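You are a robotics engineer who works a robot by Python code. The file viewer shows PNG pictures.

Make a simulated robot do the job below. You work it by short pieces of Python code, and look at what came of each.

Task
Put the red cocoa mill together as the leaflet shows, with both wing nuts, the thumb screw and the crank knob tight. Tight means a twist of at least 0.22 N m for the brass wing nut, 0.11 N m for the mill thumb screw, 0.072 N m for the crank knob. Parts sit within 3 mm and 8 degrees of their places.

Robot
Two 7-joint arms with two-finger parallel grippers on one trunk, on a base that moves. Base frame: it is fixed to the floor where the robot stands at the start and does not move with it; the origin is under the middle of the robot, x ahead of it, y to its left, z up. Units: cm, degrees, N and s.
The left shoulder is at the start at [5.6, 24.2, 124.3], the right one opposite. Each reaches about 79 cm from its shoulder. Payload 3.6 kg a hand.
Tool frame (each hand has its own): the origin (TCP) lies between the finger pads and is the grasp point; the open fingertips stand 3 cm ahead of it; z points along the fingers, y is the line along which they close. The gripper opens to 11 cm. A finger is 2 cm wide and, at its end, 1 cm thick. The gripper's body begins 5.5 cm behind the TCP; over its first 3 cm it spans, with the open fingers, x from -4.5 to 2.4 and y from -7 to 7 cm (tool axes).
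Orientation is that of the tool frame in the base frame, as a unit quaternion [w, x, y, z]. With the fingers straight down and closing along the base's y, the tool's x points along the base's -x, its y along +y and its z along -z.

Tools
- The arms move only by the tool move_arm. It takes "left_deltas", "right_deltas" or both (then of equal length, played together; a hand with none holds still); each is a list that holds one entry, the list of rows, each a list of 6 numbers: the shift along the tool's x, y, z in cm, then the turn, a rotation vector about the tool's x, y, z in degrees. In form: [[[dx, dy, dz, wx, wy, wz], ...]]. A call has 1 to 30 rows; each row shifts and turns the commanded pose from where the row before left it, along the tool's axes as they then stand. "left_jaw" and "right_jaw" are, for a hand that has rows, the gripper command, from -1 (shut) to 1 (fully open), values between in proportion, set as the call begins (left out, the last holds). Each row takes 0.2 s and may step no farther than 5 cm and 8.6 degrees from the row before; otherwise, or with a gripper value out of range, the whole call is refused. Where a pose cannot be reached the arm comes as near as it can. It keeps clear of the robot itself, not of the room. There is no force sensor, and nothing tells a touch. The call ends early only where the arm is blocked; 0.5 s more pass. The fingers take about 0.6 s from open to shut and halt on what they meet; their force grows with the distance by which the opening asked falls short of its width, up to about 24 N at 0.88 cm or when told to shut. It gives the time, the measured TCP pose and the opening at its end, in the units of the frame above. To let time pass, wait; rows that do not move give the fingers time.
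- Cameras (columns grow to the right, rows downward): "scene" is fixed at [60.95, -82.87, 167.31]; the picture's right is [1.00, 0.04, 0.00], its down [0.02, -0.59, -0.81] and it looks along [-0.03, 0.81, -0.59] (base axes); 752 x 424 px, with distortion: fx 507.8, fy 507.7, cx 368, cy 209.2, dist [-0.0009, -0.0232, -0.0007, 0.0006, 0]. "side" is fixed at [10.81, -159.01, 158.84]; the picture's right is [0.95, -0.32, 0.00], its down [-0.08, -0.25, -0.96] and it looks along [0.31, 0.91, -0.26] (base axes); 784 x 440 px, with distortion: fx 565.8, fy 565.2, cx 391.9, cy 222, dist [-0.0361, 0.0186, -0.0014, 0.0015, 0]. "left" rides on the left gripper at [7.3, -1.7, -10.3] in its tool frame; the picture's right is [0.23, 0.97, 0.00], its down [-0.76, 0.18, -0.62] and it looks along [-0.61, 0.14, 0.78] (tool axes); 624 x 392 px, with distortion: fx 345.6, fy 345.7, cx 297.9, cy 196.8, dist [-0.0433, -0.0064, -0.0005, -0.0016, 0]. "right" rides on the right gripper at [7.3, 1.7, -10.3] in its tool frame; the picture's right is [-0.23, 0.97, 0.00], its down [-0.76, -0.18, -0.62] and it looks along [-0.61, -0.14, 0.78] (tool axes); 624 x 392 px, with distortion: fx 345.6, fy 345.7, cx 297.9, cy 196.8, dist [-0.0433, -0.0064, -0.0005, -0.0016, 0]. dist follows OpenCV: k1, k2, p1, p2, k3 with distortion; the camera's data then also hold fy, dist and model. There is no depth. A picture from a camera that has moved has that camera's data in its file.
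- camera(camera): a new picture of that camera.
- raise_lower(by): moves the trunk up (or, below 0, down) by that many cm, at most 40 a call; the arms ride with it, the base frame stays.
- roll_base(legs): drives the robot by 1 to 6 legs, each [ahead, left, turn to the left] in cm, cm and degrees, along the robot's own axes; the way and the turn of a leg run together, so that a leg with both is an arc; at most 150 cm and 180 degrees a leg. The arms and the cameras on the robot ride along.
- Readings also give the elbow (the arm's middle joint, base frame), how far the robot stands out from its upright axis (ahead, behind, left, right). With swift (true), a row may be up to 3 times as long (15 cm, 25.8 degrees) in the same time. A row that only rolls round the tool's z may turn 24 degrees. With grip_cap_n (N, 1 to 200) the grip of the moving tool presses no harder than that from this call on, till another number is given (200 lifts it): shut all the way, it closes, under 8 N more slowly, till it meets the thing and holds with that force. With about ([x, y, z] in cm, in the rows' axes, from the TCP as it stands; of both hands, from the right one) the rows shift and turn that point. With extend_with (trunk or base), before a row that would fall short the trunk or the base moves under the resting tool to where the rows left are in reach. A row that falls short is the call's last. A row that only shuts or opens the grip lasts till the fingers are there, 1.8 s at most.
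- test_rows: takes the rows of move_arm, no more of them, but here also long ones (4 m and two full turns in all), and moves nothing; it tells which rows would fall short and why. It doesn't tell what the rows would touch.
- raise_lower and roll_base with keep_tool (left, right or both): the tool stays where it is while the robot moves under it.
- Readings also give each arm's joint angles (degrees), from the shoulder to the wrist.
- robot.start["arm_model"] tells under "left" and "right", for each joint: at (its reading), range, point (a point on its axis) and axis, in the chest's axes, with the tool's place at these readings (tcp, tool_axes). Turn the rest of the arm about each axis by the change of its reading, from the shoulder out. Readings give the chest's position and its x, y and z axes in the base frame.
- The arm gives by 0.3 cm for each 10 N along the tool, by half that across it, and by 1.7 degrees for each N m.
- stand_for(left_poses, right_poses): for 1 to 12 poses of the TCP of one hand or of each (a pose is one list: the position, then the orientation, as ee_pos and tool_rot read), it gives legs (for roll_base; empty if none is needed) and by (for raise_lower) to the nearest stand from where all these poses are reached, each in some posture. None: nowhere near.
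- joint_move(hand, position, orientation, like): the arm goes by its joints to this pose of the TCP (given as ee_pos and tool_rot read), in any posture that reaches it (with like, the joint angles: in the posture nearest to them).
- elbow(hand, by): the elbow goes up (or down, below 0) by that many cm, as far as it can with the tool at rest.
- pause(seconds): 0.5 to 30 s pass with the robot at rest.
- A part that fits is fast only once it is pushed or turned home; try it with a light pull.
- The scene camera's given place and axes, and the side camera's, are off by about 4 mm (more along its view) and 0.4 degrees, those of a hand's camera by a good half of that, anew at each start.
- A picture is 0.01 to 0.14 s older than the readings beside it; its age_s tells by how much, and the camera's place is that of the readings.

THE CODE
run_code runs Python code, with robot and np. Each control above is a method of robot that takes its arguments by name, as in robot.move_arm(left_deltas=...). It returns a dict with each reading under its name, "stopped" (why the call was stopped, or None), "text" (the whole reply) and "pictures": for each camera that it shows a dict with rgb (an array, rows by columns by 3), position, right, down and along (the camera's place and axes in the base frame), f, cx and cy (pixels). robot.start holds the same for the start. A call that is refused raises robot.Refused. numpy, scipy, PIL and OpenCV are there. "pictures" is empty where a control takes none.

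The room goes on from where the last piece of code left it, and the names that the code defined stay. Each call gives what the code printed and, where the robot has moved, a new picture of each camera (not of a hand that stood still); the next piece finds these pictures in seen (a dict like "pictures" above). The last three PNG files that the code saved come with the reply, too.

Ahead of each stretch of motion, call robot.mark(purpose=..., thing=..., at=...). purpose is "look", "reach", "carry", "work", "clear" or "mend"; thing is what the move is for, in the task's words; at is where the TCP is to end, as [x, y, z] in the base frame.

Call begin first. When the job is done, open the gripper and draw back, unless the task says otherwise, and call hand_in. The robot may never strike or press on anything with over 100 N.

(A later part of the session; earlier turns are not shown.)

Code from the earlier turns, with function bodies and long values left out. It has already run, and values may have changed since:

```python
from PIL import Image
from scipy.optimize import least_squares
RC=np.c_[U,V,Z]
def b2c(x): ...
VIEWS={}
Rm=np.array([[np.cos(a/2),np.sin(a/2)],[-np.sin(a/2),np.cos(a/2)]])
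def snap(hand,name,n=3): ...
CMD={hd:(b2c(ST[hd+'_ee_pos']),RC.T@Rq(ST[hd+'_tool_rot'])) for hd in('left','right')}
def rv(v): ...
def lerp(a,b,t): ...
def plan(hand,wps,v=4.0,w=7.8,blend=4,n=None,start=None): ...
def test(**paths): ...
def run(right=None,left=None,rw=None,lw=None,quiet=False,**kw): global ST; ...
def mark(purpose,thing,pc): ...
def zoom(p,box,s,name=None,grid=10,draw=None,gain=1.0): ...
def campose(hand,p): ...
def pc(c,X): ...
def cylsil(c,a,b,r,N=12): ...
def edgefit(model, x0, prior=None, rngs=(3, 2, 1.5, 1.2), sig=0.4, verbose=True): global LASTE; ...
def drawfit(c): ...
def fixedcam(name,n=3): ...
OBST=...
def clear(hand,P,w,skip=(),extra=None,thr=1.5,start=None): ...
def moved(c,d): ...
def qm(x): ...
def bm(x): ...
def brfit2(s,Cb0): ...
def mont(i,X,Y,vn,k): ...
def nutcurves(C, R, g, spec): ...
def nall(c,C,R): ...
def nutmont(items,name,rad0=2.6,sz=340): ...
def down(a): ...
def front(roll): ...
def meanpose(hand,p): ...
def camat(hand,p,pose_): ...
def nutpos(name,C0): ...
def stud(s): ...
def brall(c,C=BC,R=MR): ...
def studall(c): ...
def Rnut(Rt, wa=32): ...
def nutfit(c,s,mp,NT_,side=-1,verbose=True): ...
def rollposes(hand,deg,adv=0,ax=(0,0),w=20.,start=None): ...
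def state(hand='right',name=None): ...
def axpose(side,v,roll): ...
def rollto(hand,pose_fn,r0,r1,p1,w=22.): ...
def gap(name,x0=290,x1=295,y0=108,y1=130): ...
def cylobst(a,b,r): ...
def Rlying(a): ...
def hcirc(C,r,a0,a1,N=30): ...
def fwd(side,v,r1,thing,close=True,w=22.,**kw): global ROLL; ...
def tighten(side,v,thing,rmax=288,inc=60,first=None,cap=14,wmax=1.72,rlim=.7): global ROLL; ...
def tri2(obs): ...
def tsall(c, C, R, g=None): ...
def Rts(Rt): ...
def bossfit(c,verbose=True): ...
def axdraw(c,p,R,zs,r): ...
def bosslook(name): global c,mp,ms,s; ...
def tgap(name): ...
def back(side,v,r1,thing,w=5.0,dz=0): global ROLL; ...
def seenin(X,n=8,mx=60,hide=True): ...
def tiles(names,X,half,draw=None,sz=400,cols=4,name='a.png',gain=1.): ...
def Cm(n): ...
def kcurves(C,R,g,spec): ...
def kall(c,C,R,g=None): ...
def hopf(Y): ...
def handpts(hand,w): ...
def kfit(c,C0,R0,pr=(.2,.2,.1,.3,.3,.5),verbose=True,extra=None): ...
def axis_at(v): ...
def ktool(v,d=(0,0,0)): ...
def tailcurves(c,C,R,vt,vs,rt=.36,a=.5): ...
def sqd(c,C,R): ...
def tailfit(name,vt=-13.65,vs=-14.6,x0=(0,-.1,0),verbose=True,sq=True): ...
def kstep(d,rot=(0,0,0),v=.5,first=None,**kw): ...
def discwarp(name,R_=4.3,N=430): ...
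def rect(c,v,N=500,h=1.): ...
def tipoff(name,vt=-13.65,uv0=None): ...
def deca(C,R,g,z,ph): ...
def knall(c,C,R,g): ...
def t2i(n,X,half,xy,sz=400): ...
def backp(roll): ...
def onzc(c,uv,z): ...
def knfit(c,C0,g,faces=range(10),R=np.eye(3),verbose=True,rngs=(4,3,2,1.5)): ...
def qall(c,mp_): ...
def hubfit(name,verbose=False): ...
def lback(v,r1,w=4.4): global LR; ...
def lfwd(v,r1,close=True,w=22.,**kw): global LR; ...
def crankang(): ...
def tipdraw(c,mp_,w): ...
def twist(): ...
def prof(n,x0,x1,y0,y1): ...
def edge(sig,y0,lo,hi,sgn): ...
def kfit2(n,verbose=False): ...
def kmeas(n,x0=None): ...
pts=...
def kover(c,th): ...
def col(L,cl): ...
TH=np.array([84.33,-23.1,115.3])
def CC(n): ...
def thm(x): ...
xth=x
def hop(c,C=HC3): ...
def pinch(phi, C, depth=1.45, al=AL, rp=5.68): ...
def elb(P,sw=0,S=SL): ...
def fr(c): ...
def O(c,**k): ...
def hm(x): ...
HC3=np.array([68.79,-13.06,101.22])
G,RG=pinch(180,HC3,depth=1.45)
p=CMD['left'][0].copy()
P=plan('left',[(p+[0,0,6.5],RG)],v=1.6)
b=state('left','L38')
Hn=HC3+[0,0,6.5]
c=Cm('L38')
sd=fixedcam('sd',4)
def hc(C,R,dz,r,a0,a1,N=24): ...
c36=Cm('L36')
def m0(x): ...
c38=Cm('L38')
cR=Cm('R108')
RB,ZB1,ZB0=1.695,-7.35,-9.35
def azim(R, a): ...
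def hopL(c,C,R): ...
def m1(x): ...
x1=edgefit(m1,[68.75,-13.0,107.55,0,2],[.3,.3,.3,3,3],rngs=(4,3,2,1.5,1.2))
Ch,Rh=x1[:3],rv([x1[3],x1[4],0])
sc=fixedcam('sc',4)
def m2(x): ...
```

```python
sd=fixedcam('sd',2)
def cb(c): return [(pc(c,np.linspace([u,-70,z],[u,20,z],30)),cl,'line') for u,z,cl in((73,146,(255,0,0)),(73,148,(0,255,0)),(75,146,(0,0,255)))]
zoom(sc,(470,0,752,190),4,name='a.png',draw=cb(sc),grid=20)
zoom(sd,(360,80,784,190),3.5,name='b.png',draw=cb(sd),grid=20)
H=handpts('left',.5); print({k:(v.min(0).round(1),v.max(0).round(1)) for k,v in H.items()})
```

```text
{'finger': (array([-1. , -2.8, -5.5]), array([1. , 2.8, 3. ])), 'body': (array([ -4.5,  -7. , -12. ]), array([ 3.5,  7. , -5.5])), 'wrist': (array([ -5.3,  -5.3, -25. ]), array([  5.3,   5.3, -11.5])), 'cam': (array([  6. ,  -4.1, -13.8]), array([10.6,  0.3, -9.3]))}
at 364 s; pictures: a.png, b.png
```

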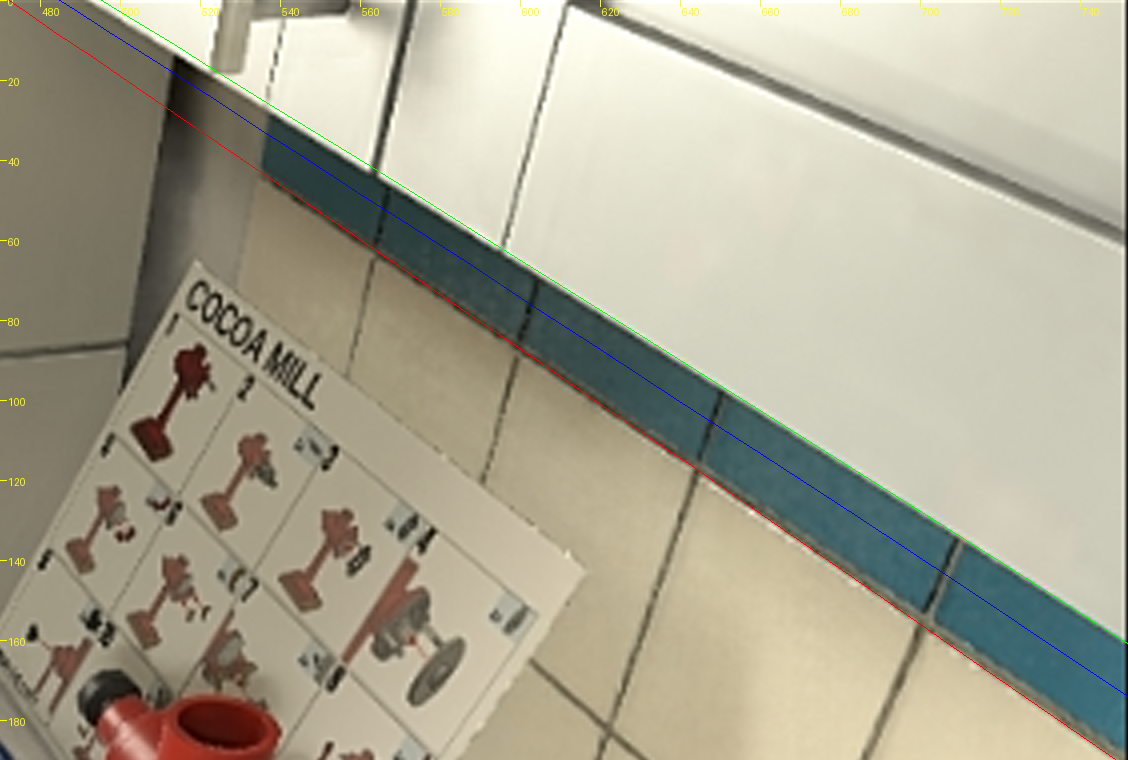

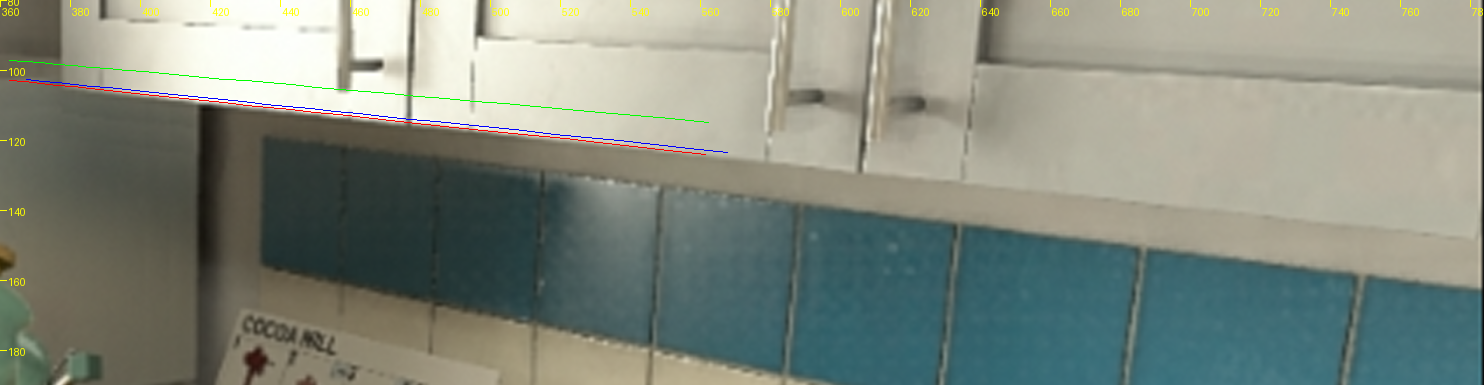

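```python
pm,Rm=meanpose('L38')
Ht=Rm.T@(Ch-pm); HRt=Rm.T@Rh       # hopper in tool frame
TH=np.array([84.33,-23.2,115.47])
def hpose(sp,yaw):
    R=rv([0,0,yaw])@HRt.T; C=np.array(sp)-[0,0,ZB0]; return C-R@Ht,R
pts=np.vstack([hc([0,0,0],np.eye(3),dz,r,0,345,24) for dz,r in((0,5.95),(-1.6,5.95),(-4.6,4.3),(-7.7,2.6),(-9.35,2.0))])@HRt.T+Ht
YAW=40
wp=[hpose([70.5,-15.5,111.5],16),hpose([78.5,-21,117.0],34),hpose(TH+[0,0,1.25],YAW)]
P=plan('left',wp,v=3.0,w=6)
print(len(P),wp[-1][0],wp[-1][1].round(2))
OB=dict(OBST); 
OBST['cab']=lambda Y: np.linalg.norm(np.maximum(np.c_[76.5-Y[:,0],145.6-Y[:,2]],0),axis=1)
OBST['knobon']=cylobst([84.25,-14.4,109.95],[84.25,-11.3,109.95],1.7)
clear('left',P,.5,skip=('hopper',),extra=pts,thr=3.5)
for sw in (0,30): print(elb(P,sw).round(0)[::3])
test(left=P+[hpose(TH+[0,0,-1.8],YAW)])
```

```text
Traceback (most recent call last):
  File "code198", line 1, in <module>
    pm,Rm=meanpose('L38')
          ~~~~~~~~^^^^^^^
TypeError: meanpose() missing 1 required positional argument: 'p'
at 364 s; pictures: none, as the robot has not moved
```

```python
def mp(n):
    v=VIEWS[n]; return lerp(campose(v['hand'],v),(b2c(v['tp']),RC.T@v['tR']),.5)
pm,Rm=mp('L38')
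Ht=Rm.T@(Ch-pm); HRt=Rm.T@Rh       # hopper in tool frame
TH=np.array([84.33,-23.2,115.47])
def hpose(sp,yaw):
    R=rv([0,0,yaw])@HRt.T; C=np.array(sp)-[0,0,ZB0]; return C-R@Ht,R
pts=np.vstack([hc([0,0,0],np.eye(3),dz,r,0,345,24) for dz,r in((0,5.95),(-1.6,5.95),(-4.6,4.3),(-7.7,2.6),(-9.35,2.0))])@HRt.T+Ht
YAW=40
wp=[hpose([70.5,-15.5,111.5],16),hpose([78.5,-21,117.0],34),hpose(TH+[0,0,1.25],YAW)]
P=plan('left',wp,v=3.0,w=6)
print(len(P),wp[-1][0],wp[-1][1].round(2))
OBST['cab']=lambda Y: np.linalg.norm(np.maximum(np.c_[76.5-Y[:,0],145.6-Y[:,2]],0),axis=1)
OBST['knobon']=cylobst([84.25,-14.4,109.95],[84.25,-11.3,109.95],1.7)
clear('left',P,.5,skip=('hopper',),extra=pts,thr=3.5)
for sw in (0,30): print(elb(P,sw).round(0)[::3])
test(left=P+[hpose(TH+[0,0,-1.8],YAW)])
```

```text
13 [ 79.05 -25.86 127.09] [[ 0.35 -0.77  0.53]
 [-0.45 -0.64 -0.62]
 [ 0.82 -0.02 -0.57]]
clear {('held', 'throat'): (1.42, 12.5), ('cam', 'cab'): (1.73, 10.5), ('held', 'flange'): (3.33, 12.5)}
[[ 39.  22. 115.]
 [ 40.  21. 119.]
 [ 44.  18. 122.]
 [ 50.  12. 124.]
 [ 54.   8. 124.]]
[[ 44.  20. 103.]
 [ 47.  19. 108.]
 [ 52.  15. 113.]
 [ 57.   9. 116.]
 [ 59.   5. 116.]]
{'left': 14} every row is in reach
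at 364 s; pictures: scene, side
```

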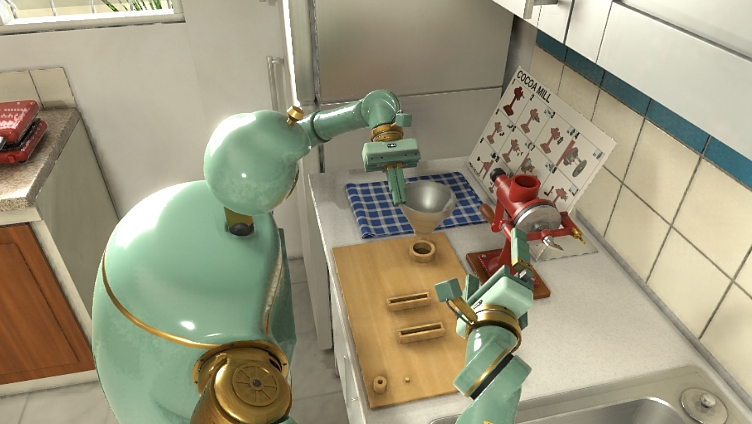

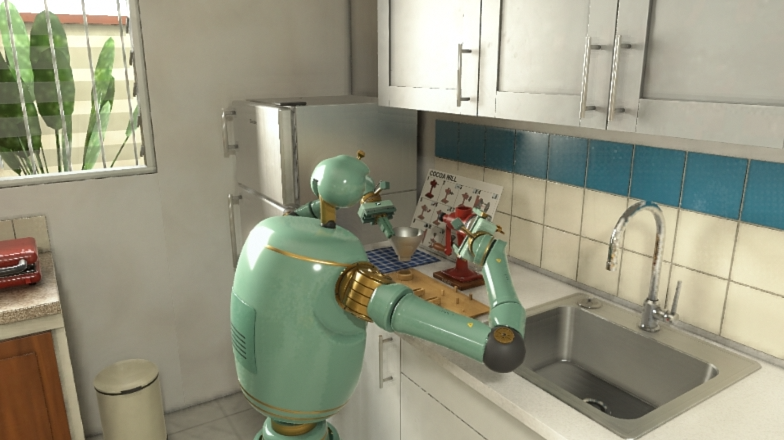

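```python
mark('carry','hopper',hpose(TH+[0,0,-1.7],YAW)[0])
run(left=P,quiet=True)
b=state('left','L39'); snap('right','R109')
c=Cm('L39'); cR=Cm('R109'); sc=moved(fixedcam('sc',4),[.02,.09,-.1])
pm,Rm=mp('L39'); Ch=pm+Rm@Ht; Rh=Rm@HRt; print('spout pred',Ch+Rh@[0,0,ZB0],Rh[:,2].round(3))
def dr(c): 
    return [(pc(c,hcirc(TH,r,0,360,50)),(0,255,0),'line') for r in(2.02,2.55)]+[(pc(c,hc(Ch,Rh,ZB0,r,0,360,50)),(0,255,255),'line') for r in(RB,1.97)]
tiles([c,cR,sc],TH+[0,0,1],3.5,cols=3,sz=600,name='a.png',draw=dr,gain=1.4)
tiles([c,cR,sc],TH+[0,0,1],3.5,cols=3,sz=600,name='b.png',gain=1.4)
```

```text
tool err xyz [-0.17 -0.13  0.15] rot [-0.06 -0.21 -0.26] uvz [ 0.12  0.06 -0.22] w 0.1 v -25.8 j7 -12.2 elb [ 58.6   5.5 119.1] t 366.8
spout pred [ 84.39 -23.12 116.47] [ 0.01 -0.    1.  ]
at 367 s; pictures: scene, left, side, a.png, b.png
```

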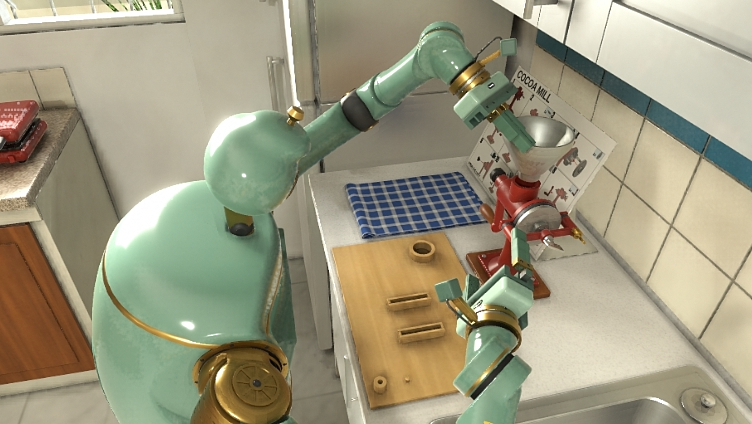

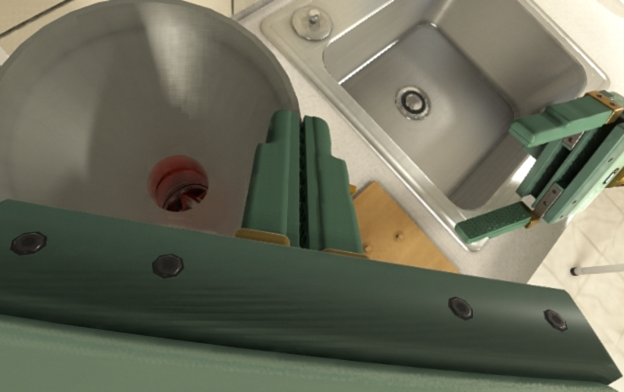

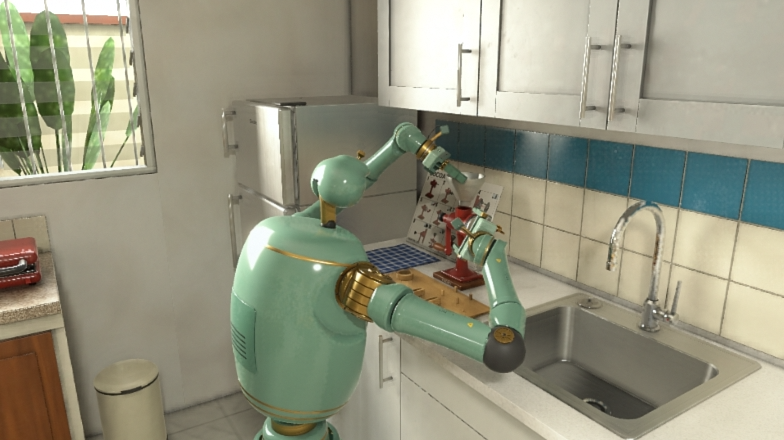

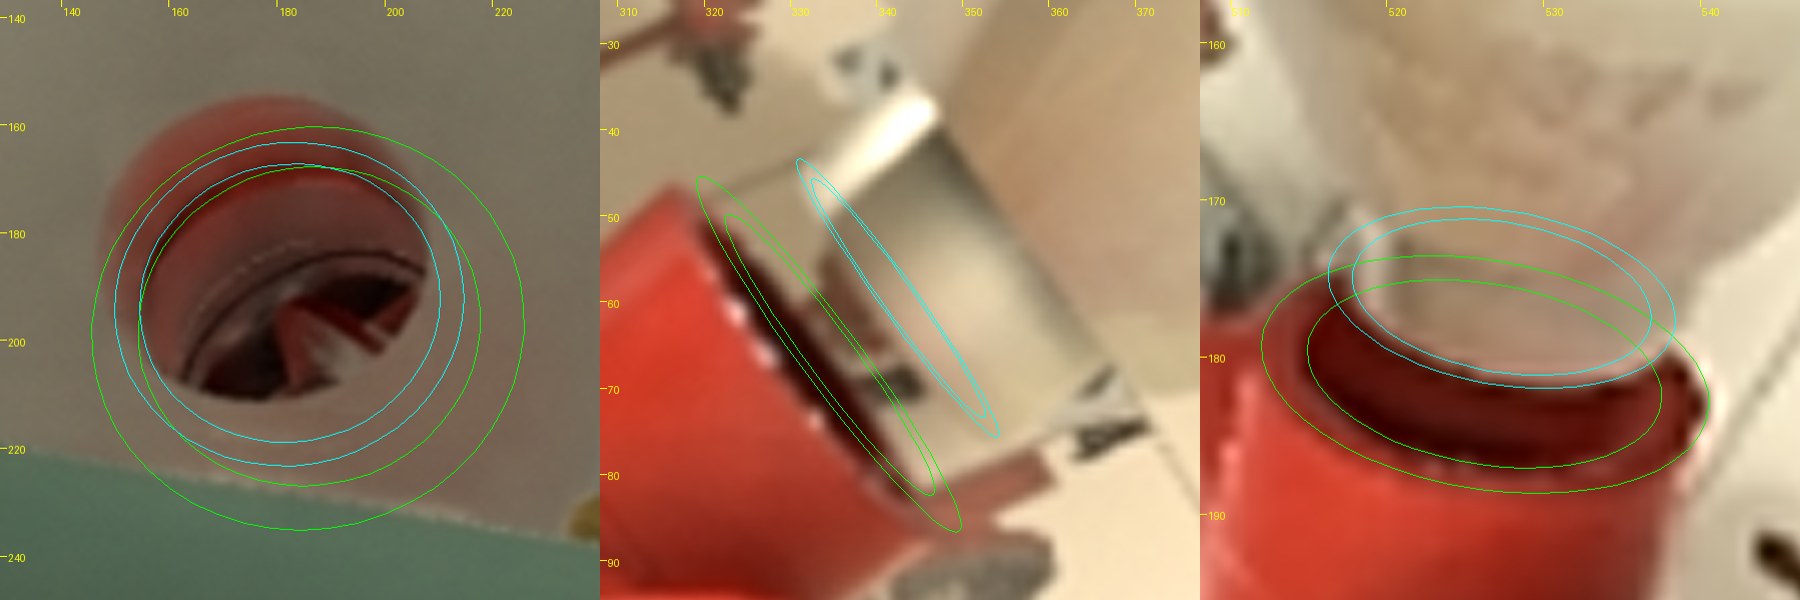

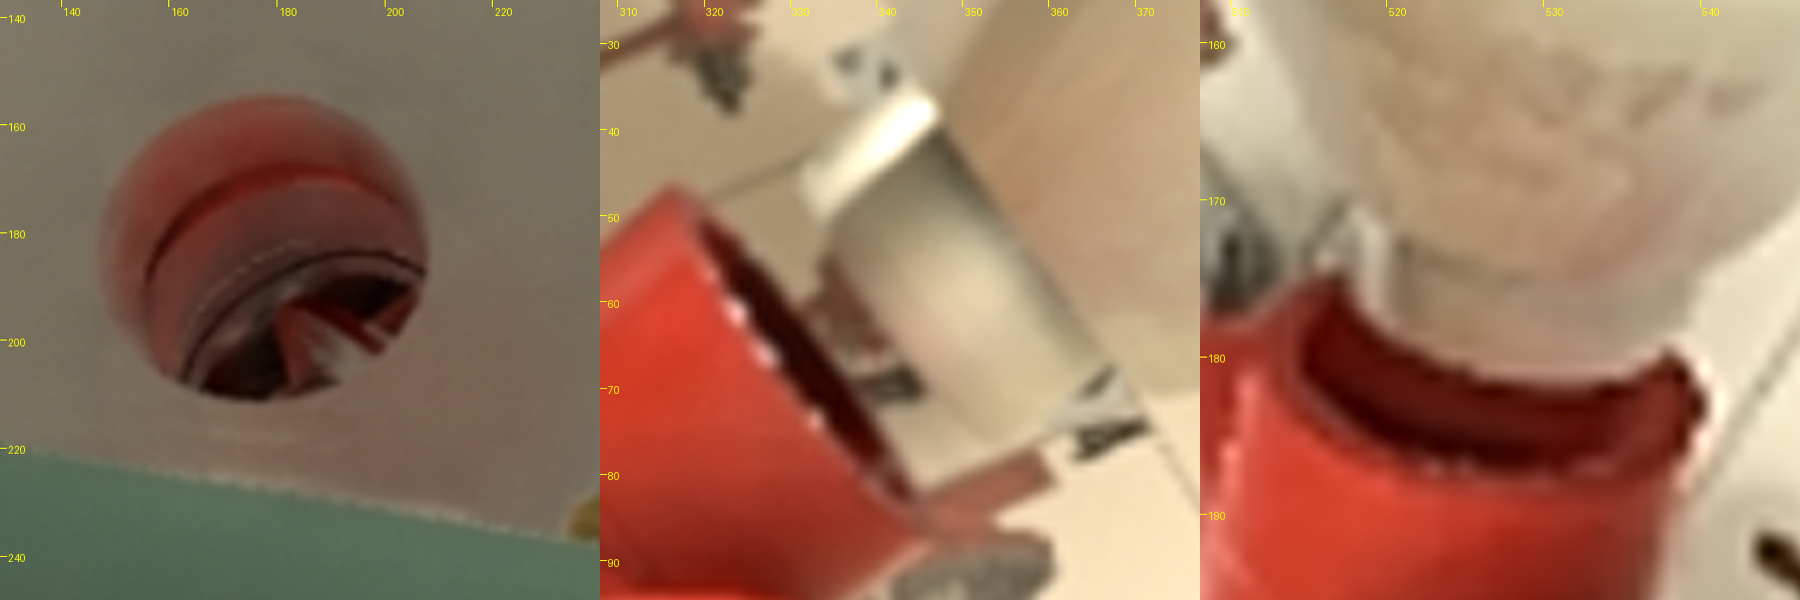

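```python
def relfit(nL,nR,sc,D0,verbose=True,left=True):
    c=Cm(nL); cR=Cm(nR); pm,Rm=mp(nL); Ch=pm+Rm@Ht; Rh=Rm@HRt; Y=rv([0,0,0]); I=np.eye(3)
    S0=Ch+Rh@[0,0,ZB0]
    def lat(c,X,a):
        r=RC.T@np.array(c['right']); d=RC.T@np.array(c['down']); return r*a[0]+d*a[1]
    def m(x):
        D=x[:3]; rs=x[3]; L=[]
        # left: spout from own fit, throat = spout-D
        S=S0+lat(c,S0,x[4:6]); T=S-D; C=S-Rh@[0,0,ZB0]
        L+=[(c,hc(C,Rh,ZB1,RB,70,170,16),O(c,thr=1.)),(c,hc(C,Rh,ZB1,RB,280,380,16),O(c,thr=.7)),(c,hc(C,Rh,ZB0,RB,255,350,16),O(c,thr=1.2,rs=.5,mode='g'))][:2]
        if left: L+=[(c,hcirc(T,x[10],280,350,16),O(c,thr=.8,rs=.6))]
        for cc,off,rs_ in((cR,x[6:8],1.),(sc,x[8:10],.6)):
            T=TH+lat(cc,TH,off); S=T+D
            for X in cylsil(cc,T-[0,0,.25],T-[0,0,1.3],2.55,8)[:2]: L.append((cc,X,O(cc,thr=1.5,rs=rs_)))
            if cc is cR:
                L.append((cc,hcirc(T,2.02,10,100,12),O(cc,thr=1.5,rs=rs_*.7)))
                for X in cylsil(cc,S+Rh[:,2]*.2,S+Rh[:,2]*1.3,rs,8): L.append((cc,X,O(cc,thr=1.,rs=rs_)))
                L.append((cc,hc(S,Rh,0,rs,180-YAW,260-YAW,12),O(cc,thr=1.,rs=rs_)))
            else:
                L.append((cc,hc(S,Rh,0,rs,160-YAW,320-YAW,20),O(cc,thr=1.5,rs=rs_)))
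        return L
    x=edgefit(m,[*D0,1.95,0,0,0,0,0,0,2.02],[.3,.3,.3,.05,.1,.1,.3,.3,.3,.3,.02],verbose=verbose)
    tiles([c,cR,sc],TH+[0,0,.5],3.5,cols=3,sz=600,name='a.png',draw=drawfit,gain=1.4)
    return x
x=relfit('L39','R109',sc,[.1,.1,1.1])
```

```text
fit [0.396, -0.098, 0.646, 1.931, 0.014, -0.032, 0.061, -0.277, -0.073, -0.357, 2.055] 
 +- [0.027, 0.03, 0.028, 0.014, 0.012, 0.009, 0.02, 0.02, 0.023, 0.041, 0.016] 
 res [(16, 0.26, 0.25), (16, 0.14, 0.12), (13, 0.13, 0.33), (7, 0.1, 0.07), (8, 0.33, 0.41), (4, -0.18, 0.28), (7, 1.19, 0.67), (7, 0.27, 0.4), (11, 0.03, 0.23), (6, 0.12, 0.3), (8, -0.22, 0.33), (18, 0.01, 0.23)]
at 367 s; pictures: a.png
```

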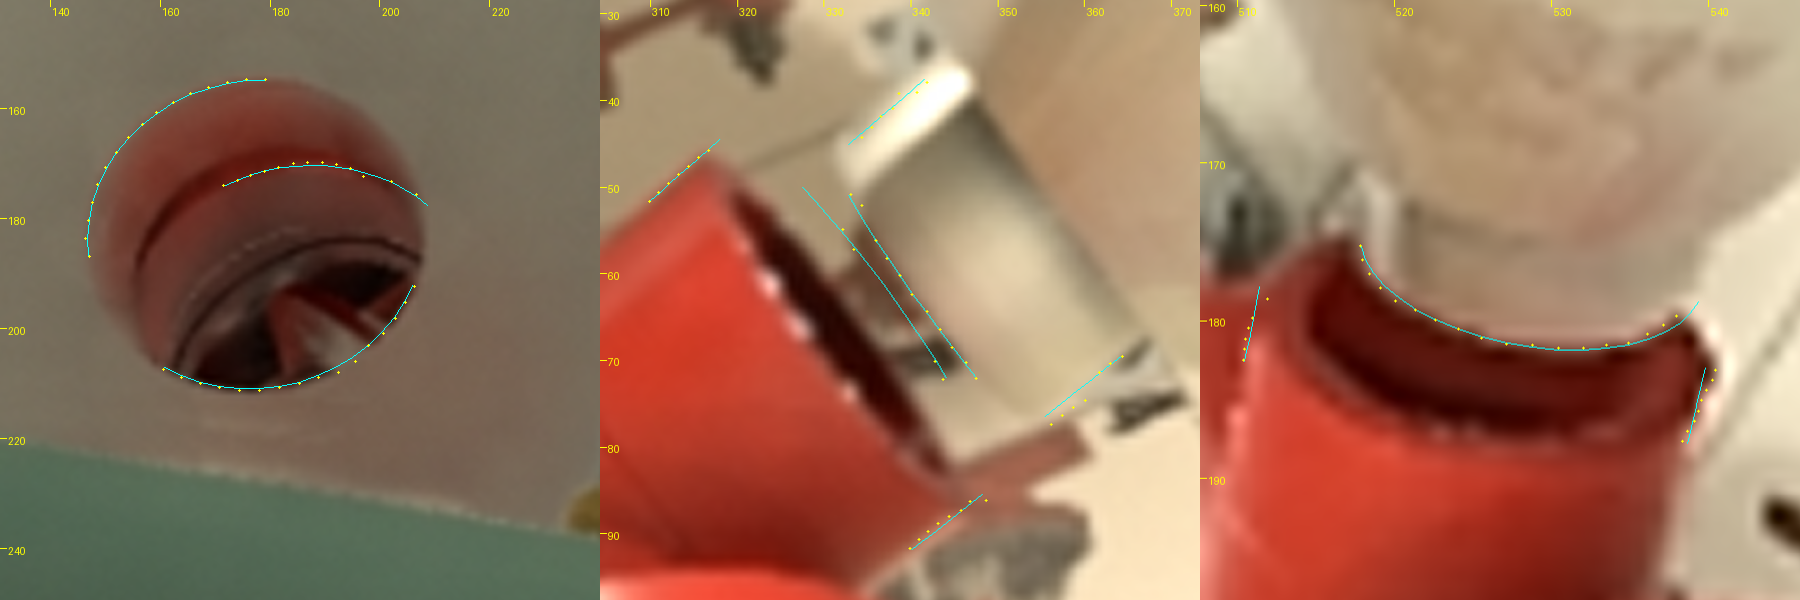

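```python
def relfit(nL,nR,sc,D0,verbose=True,left=True,offR=(-.17,.13),offS=(0,0),scb=True):
    c=Cm(nL); cR=Cm(nR); pm,Rm=mp(nL); Ch=pm+Rm@Ht; Rh=Rm@HRt
    S0=Ch+Rh@[0,0,ZB0]
    def lat(c,X,a):
        r=RC.T@np.array(c['right']); d=RC.T@np.array(c['down']); return r*a[0]+d*a[1]
    def m(x):
        D=x[:3]; rs=x[3]; L=[]
        S=S0+lat(c,S0,x[4:6]); T=S-D; C=S-Rh@[0,0,ZB0]
        L+=[(c,hc(C,Rh,ZB1,RB,70,170,16),O(c,thr=1.)),(c,hc(C,Rh,ZB1,RB,280,380,16),O(c,thr=.7))]
        if left: L+=[(c,hcirc(T,x[10],305,375,16),O(c,thr=.8,rs=.6,mode='g'))]
        for cc,off,rs_ in((cR,x[6:8],.7),(sc,x[8:10],.5)):
            T=TH+lat(cc,TH,off); S=T+D
            for X in cylsil(cc,T-[0,0,.25],T-[0,0,1.3],x[11],8)[:2]: L.append((cc,X,O(cc,thr=1.5,rs=rs_)))
            if cc is cR:
                L.append((cc,hcirc(T,x[11],-10,110,16),O(cc,thr=1.5,rs=rs_)))
                for X in cylsil(cc,S+Rh[:,2]*.2,S+Rh[:,2]*1.2,rs,8): L.append((cc,X,O(cc,thr=1.,rs=rs_)))
                L.append((cc,hc(S,Rh,0,rs,180-YAW,290-YAW,12),O(cc,thr=1.,rs=rs_)))
            else:
                L.append((cc,hcirc(T,x[10],160,280,14),O(cc,thr=1.5,rs=rs_)))
                if scb: L.append((cc,hc(S,Rh,0,rs,160-YAW,320-YAW,20),O(cc,thr=1.5,rs=rs_)))
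        return L
    x=edgefit(m,[*D0,1.95,0,0,*offR,*offS,2.02,2.55],[.3,.3,.3,.05,.1,.1,.3,.3,.3,.3,.02,.03],verbose=verbose)
    tiles([c,cR,sc],TH+[0,0,.5],3.5,cols=3,sz=600,name='a.png',draw=drawfit,gain=1.4)
    return x
x=relfit('L39','R109',sc,[.2,.0,1.15])
```

```text
fit [0.099, -0.477, 1.277, 1.881, 0.006, -0.022, -0.417, 0.086, -0.155, -0.035, 2.023, 2.524] 
 +- [0.022, 0.027, 0.022, 0.014, 0.011, 0.009, 0.014, 0.014, 0.018, 0.026, 0.015, 0.009] 
 res [(16, 0.15, 0.26), (16, 0.18, 0.16), (6, -0.03, 0.35), (8, -0.09, 0.09), (8, 0.16, 0.11), (16, 0.08, 0.27), (3, 0.04, 0.08), (7, 0.09, 0.37), (11, 0.08, 0.16), (8, 0.12, 0.12), (8, -0.04, 0.24), (14, 0.09, 0.29), (20, -0.11, 0.1)]
at 367 s; pictures: a.png
```

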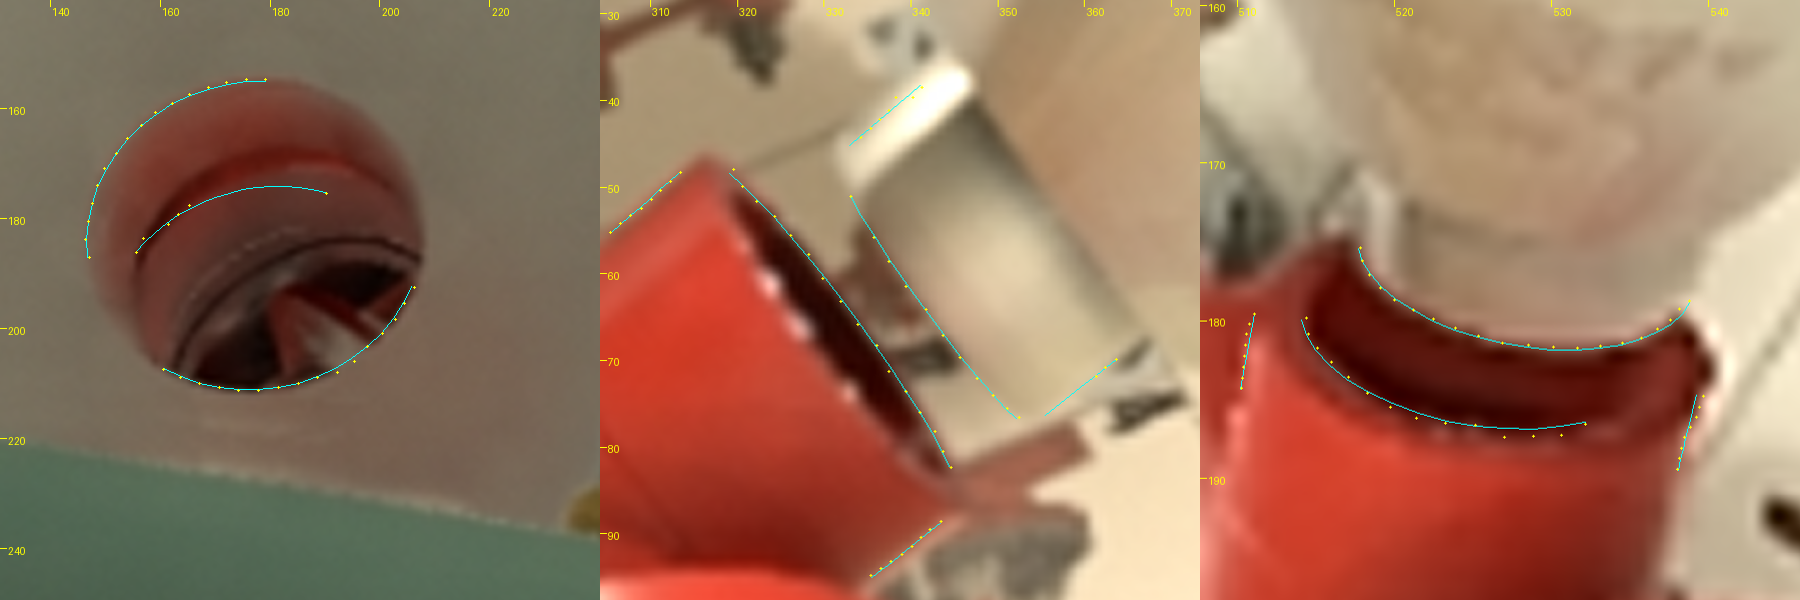

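```python
c25=CC('R25'); c=Cm('L39')
T0=xth[:3]
def rings(c,T): return [(pc(c,hcirc(T-[0,0,h],2.006,0,360,60)),cl,'line') for h,cl in((0,(0,255,0)),(2.0,(255,255,0)),(2.6,(0,255,255)),(3.2,(255,0,255)))]
a=zoom(c25,(55,140,160,250),8,draw=rings(c25,T0),gain=2.5)
b=zoom(c25,(55,140,160,250),8,gain=2.5)
Image.fromarray(np.hstack([np.array(a),np.array(b)])).save('a.png')
zoom(c,(140,148,215,218),14,name='b.png',gain=2.6,grid=5)
```

```text
at 367 s; pictures: a.png, b.png
```

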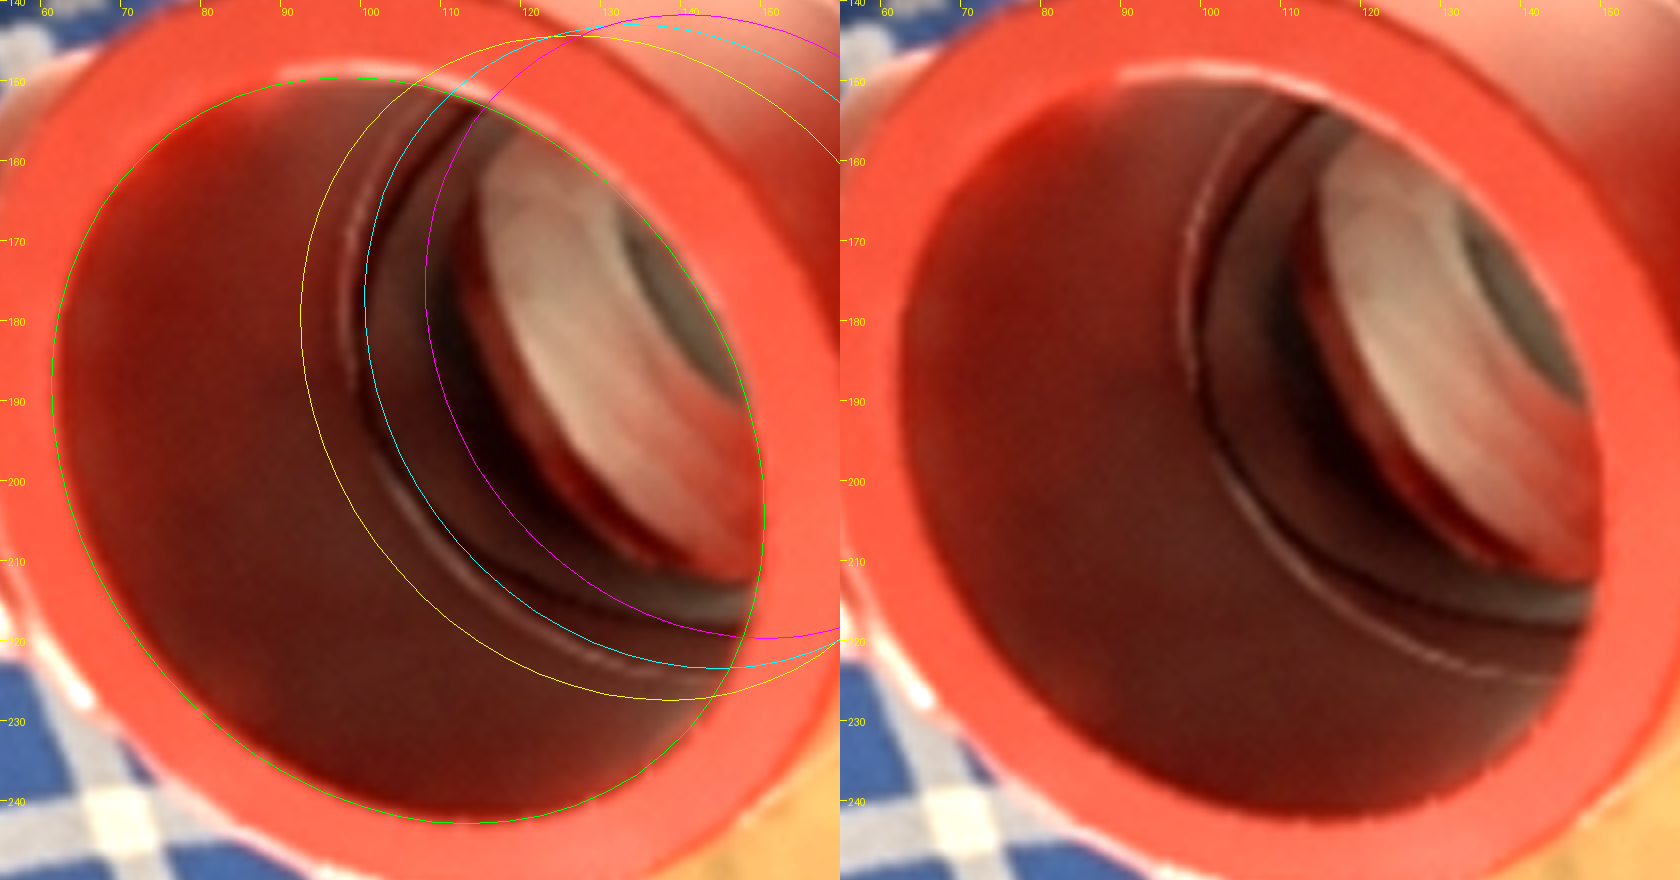

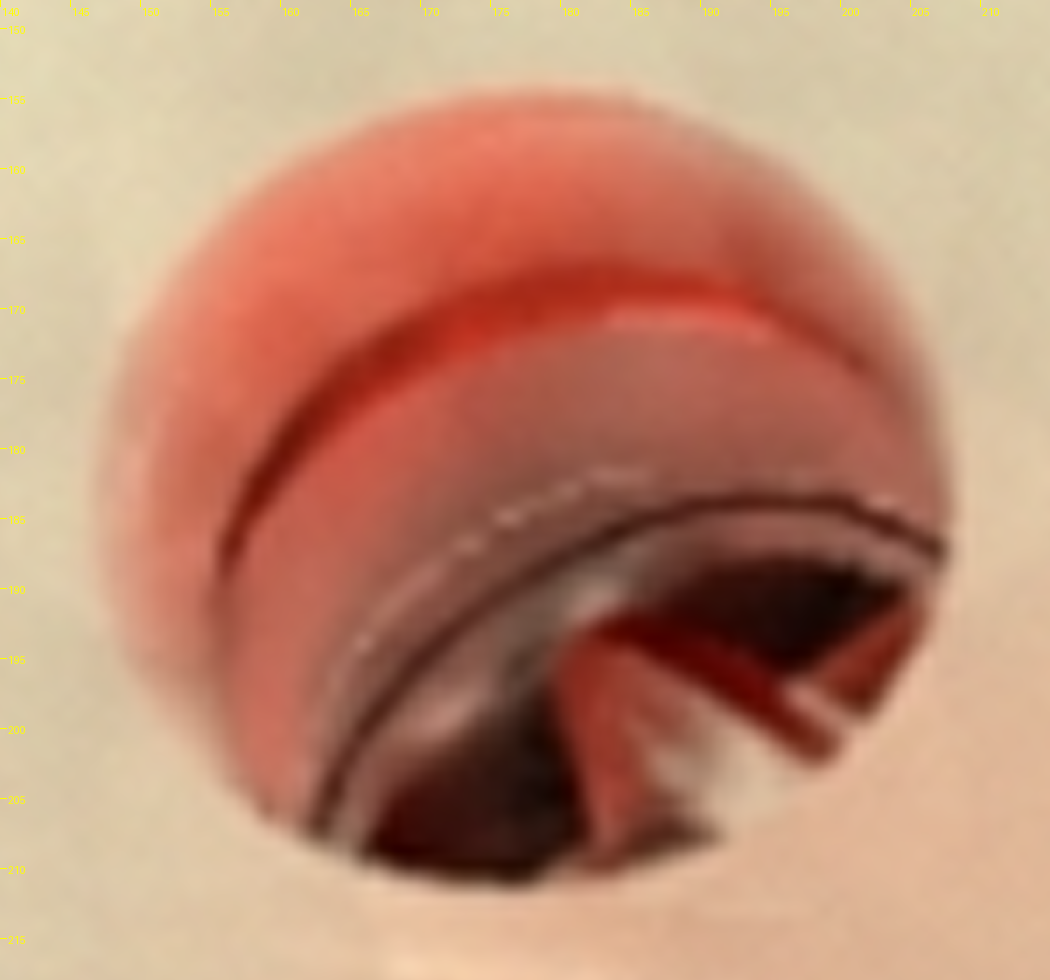

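```python
tt=np.radians(np.arange(0,360,1.))
def ringc(T,r,h): return np.c_[T[0]+r*np.cos(tt),T[1]+r*np.sin(tt),np.full(len(tt),T[2]-h)]
def saddle(T,r,h0,Rb): x=r*np.cos(tt); return np.c_[T[0]+x,T[1]+r*np.sin(tt),T[2]-h0-Rb+np.sqrt(Rb**2-x**2)]
def dist(c,X,pts):
    uv=pc(c,X); ctr=uv.mean(0); out=[]
    for p in np.array(pts,float):
        i=np.argmin(np.linalg.norm(uv-p,axis=1)); t=uv[(i+1)%len(uv)]-uv[i-1]; t/=np.linalg.norm(t); n=np.array([t[1],-t[0]]); out.append((p-uv[i])@n)
    return np.array(out)
l25=[(98.3,178),(99.3,168),(102,160.5),(99,188),(104,200.5),(113,211.5),(122,218.5),(131,222.8),(143,225)]
d25=[(100.3,181),(102,170),(107,160),(113,154),(100.7,192),(106,201.5),(114,209),(124,214.7),(135,217.8),(146,218.7)]
s=least_squares(lambda x:np.r_[dist(c25,ringc(T0,x[3],x[0]),l25),dist(c25,saddle(T0,x[3],x[1],x[2]),d25)],[2.4,2.55,2.9,2.006]); print(s.x.round(3),s.fun.round(1)); gq=s.x
top=[(187,171.2),(192,171.8),(196,173),(175,173),(168,176.5),(162,181),(158.5,185.5)]
lig=[(183,181.8),(179,183.3),(176.3,184.8),(173.3,186.8),(166,193.5),(186,181.9),(203,183.6)]
drk=[(162.7,207),(165.5,200.5),(170,195),(176,190),(183,186),(190,184),(195,183.6),(200,184.2),(204,185.7),(207,187.2)]
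bot=[(182,166.6),(175,168),(168,171.5),(162,177),(157,184),(190,167.6),(197,171),(202,174.8)]
pm,Rm=mp('L39'); Ch=pm+Rm@Ht; Rh=Rm@HRt; S0=Ch+Rh@[0,0,ZB0]
sb=least_squares(lambda x:dist(c,hc(S0+[x[0],x[1],0],Rh,0,RB,0,359,360),bot),[0,0]); print('spout shift',sb.x.round(3),sb.fun.round(1))
for dz in (1.15,1.28):
  for k in (1.,1.02):
    def f(x):
        T=np.r_[x,S0[2]-dz]; return np.r_[dist(c,ringc(T,2.006*k,0),top),dist(c,ringc(T,gq[3]*k,gq[0]*k),lig),dist(c,saddle(T,gq[3]*k,gq[1]*k,gq[2]*k),drk)]
    s=least_squares(f,TH[:2]); D=S0[:2]+sb.x-s.x; print(dz,k,'D',D.round(3),'lat',round(D@[.77,-.64],3),'along',round(D@[.64,.77],3),s.fun.round(1))
```

```text
[2.5  2.52 2.61 2.06] [ 0.  -0.2 -0.3 -0.4 -0.3  0.3  0.4  0.3  0.3  0.7 -0.1 -0.8 -0.2 -0.3 -0.   0.1 -0.1  0.1  0.5]
spout shift [ 0.01 -0.  ] [-0.6 -0.4  0.   0.6  0.3 -0.3  0.4  0.6]
1.15 1.0 D [ 0.12 -0.11] lat 0.163 along -0.007 [ 0.2  0.2  0.4  0.2  0.4  0.1  0.3 -0.7 -0.5 -0.2  0.  -0.  -0.  -0.6  0.6  0.1 -0.2 -0.4 -0.5 -0.2  0.   0.2  0.4  0.4]
1.15 1.02 D [ 0.15 -0.12] lat 0.195 along 0.001 [ 0.3  0.4  0.6  0.3  0.5  0.3  0.6 -0.8 -0.6 -0.3 -0.1 -0.  -0.1 -0.5  0.7  0.  -0.3 -0.6 -0.6 -0.3 -0.1  0.1  0.5  0.5]
1.28 1.0 D [ 0.07 -0.1 ] lat 0.119 along -0.029 [ 0.1  0.2  0.3  0.2  0.3  0.1  0.2 -0.7 -0.4 -0.2  0.1 -0.   0.  -0.6  0.6  0.1 -0.2 -0.3 -0.4 -0.1  0.   0.2  0.4  0.4]
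1.28 1.02 D [ 0.1  -0.11] lat 0.151 along -0.02 [ 0.3  0.3  0.5  0.3  0.5  0.3  0.5 -0.8 -0.5 -0.3 -0.  -0.  -0.1 -0.5  0.7  0.1 -0.3 -0.5 -0.6 -0.3 -0.1  0.1  0.4  0.5]
at 367 s; pictures: none, as the robot has not moved
```

```python
p,R=CMD['left']; 
mark('carry','hopper',p+[-.15,.17,-2.9])
P=plan('left',[(p+[-.15,.17,-.9],R)],v=.6)
run(left=P,quiet=True)
b=state('left','L40'); snap('right','R110')
c=Cm('L40'); cR=Cm('R110'); sc=moved(fixedcam('sc',4),[.02,.09,-.1])
pm,Rm=mp('L40'); Ch=pm+Rm@Ht; Rh=Rm@HRt; S1=Ch+Rh@[0,0,ZB0]; print('spout pred',S1,'moved',S1-S0,Rh[:,2].round(3))
tiles([cR,sc],TH+[0,0,.3],3.2,cols=2,sz=800,name='a.png',gain=1.2)
zoom(c,(140,148,215,218),14,name='b.png',gain=2.6,grid=5)
```

```text
tool err xyz [-0.   -0.16 -0.01] rot [-0.14 -0.19 -0.2 ] uvz [0.11 0.11 0.01] w 0.1 v -25.58 j7 -11.5 elb [ 58.8   6.2 118.4] t 368.6
spout pred [ 84.24 -22.92 115.8 ] moved [-0.15  0.2  -0.67] [0.01 0.   1.  ]
at 369 s; pictures: scene, left, side, a.png, b.png
```

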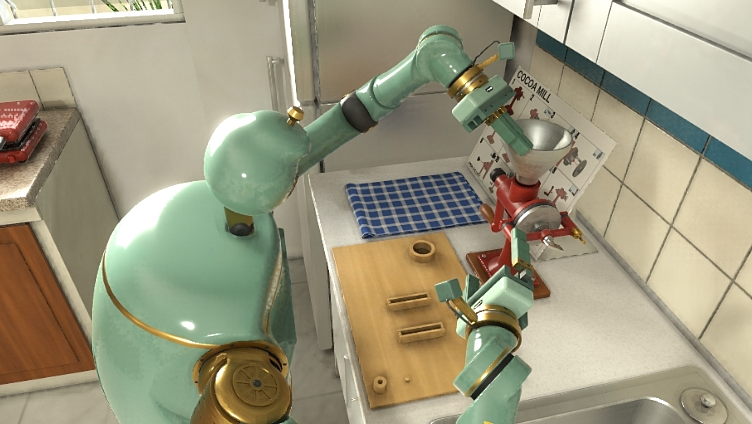

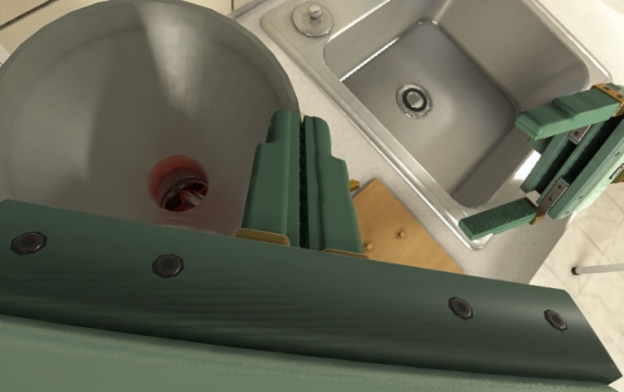

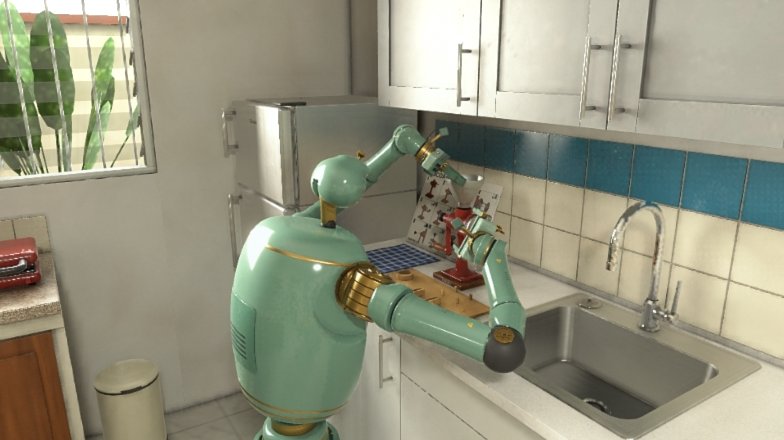

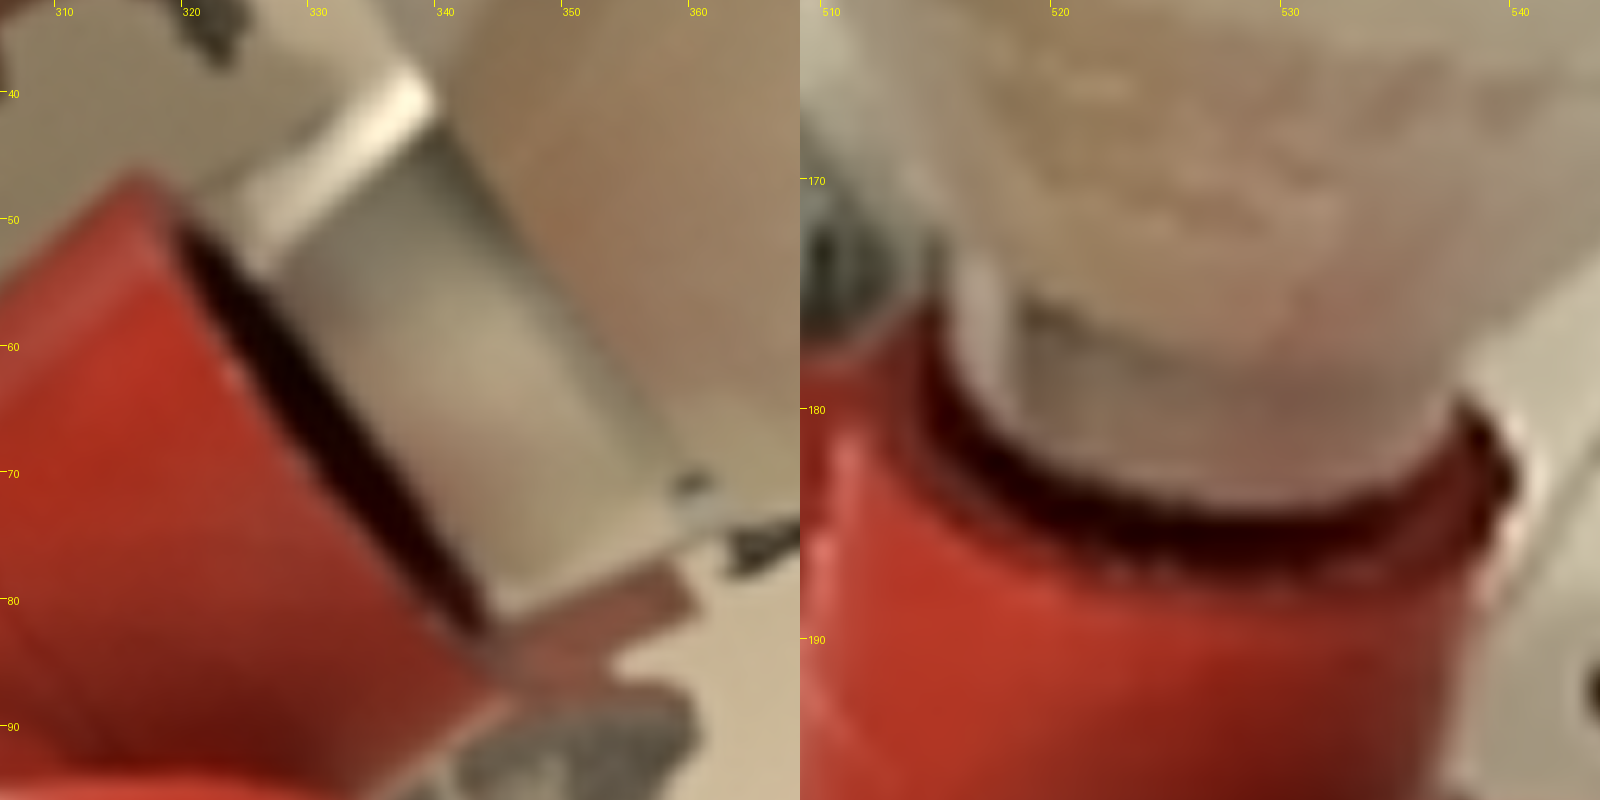

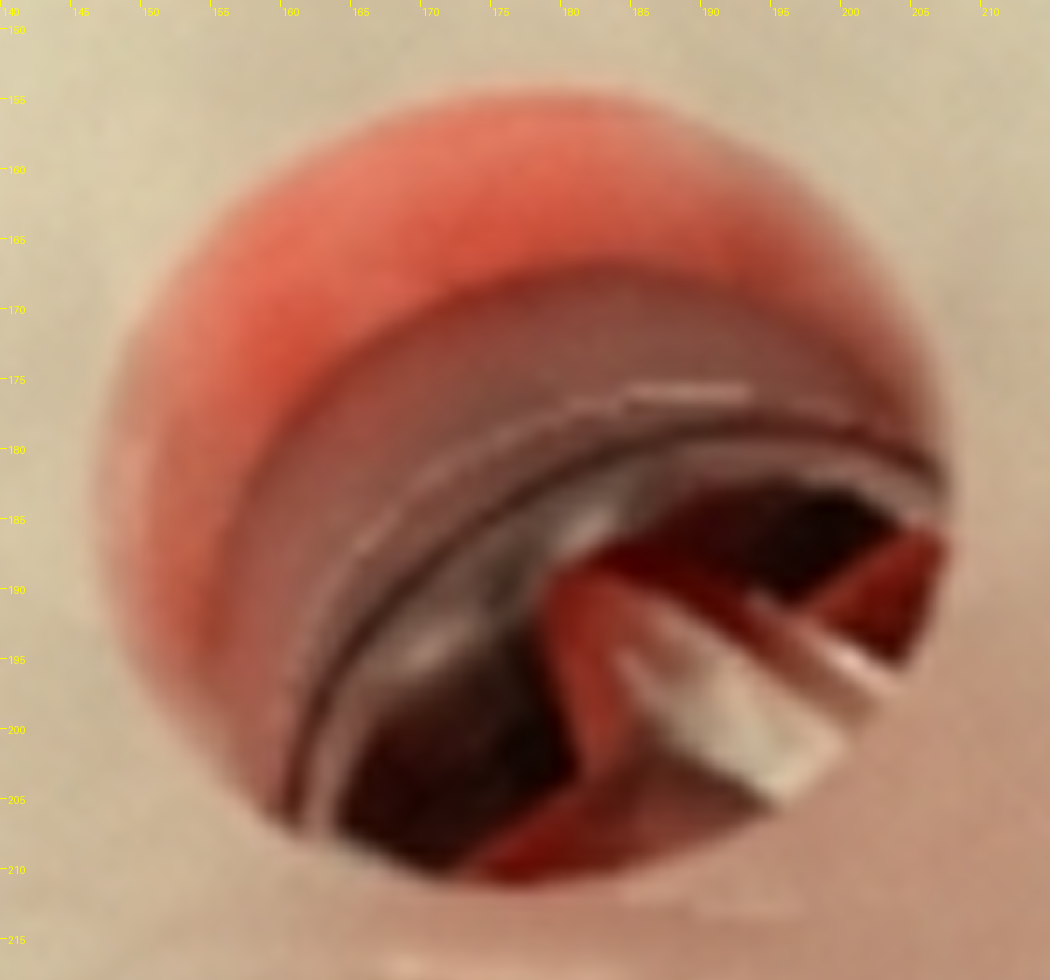

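```python
lig=[(189,175.9),(182,176.8),(176,179.2),(170.5,182.7),(165.5,187.5),(200,178)]
drk=[(160.8,205),(163,197),(168,190.5),(175,184.7),(183,180.3),(190,178.7),(195,178.5),(201,179.5),(206,181.6)]
for dz in (.45,.6):
    def f(x):
        T=np.r_[x,S1[2]-dz]; return np.r_[dist(c,ringc(T,gq[3],gq[0]),lig),dist(c,saddle(T,gq[3],gq[1],gq[2]),drk)]
    s=least_squares(f,TH[:2]); D=S1[:2]+sb.x-s.x; print(dz,'D',D.round(3),'lat',round(D@[.77,-.64],3),'along',round(D@[.64,.77],3),s.fun.round(1))
x=relfit('L40','R110',sc,[0,0,.5],left=False,offR=(-.4,.09),offS=(-.15,-.03))
print('lat',x[:2]@[.77,-.64],'along',x[:2]@[.64,.77])
```

```text
0.45 D [-0.01  0.03] lat -0.03 along 0.016 [-0.2 -0.2  0.   0.2  0.2  0.2  0.9 -0.  -0.3 -0.5 -0.5 -0.   0.2  0.4  0.5]
0.6 D [-0.07  0.04] lat -0.08 along -0.009 [-0.2 -0.2  0.   0.2  0.2  0.1  0.8 -0.  -0.3 -0.5 -0.5 -0.   0.2  0.4  0.4]
fit [0.082, -0.109, 0.522, 1.898, 0.007, -0.025, -0.416, 0.074, -0.162, -0.012, 2.016, 2.524] 
 +- [0.077, 0.089, 0.033, 0.013, 0.013, 0.01, 0.015, 0.014, 0.02, 0.033, 0.02, 0.009] 
 res [(16, 0.25, 0.44), (16, 0.25, 0.15), (8, -0.09, 0.08), (8, 0.11, 0.08), (16, -0.08, 0.3), (7, 0.0, 0.2), (7, 0.05, 0.31), (11, 0.02, 0.47), (8, 0.15, 0.15), (8, -0.06, 0.21), (13, -0.06, 0.31), (20, 0.01, 0.11)]
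lat 0.13338985643775084 along -0.031672910996139184
at 369 s; pictures: a.png
```

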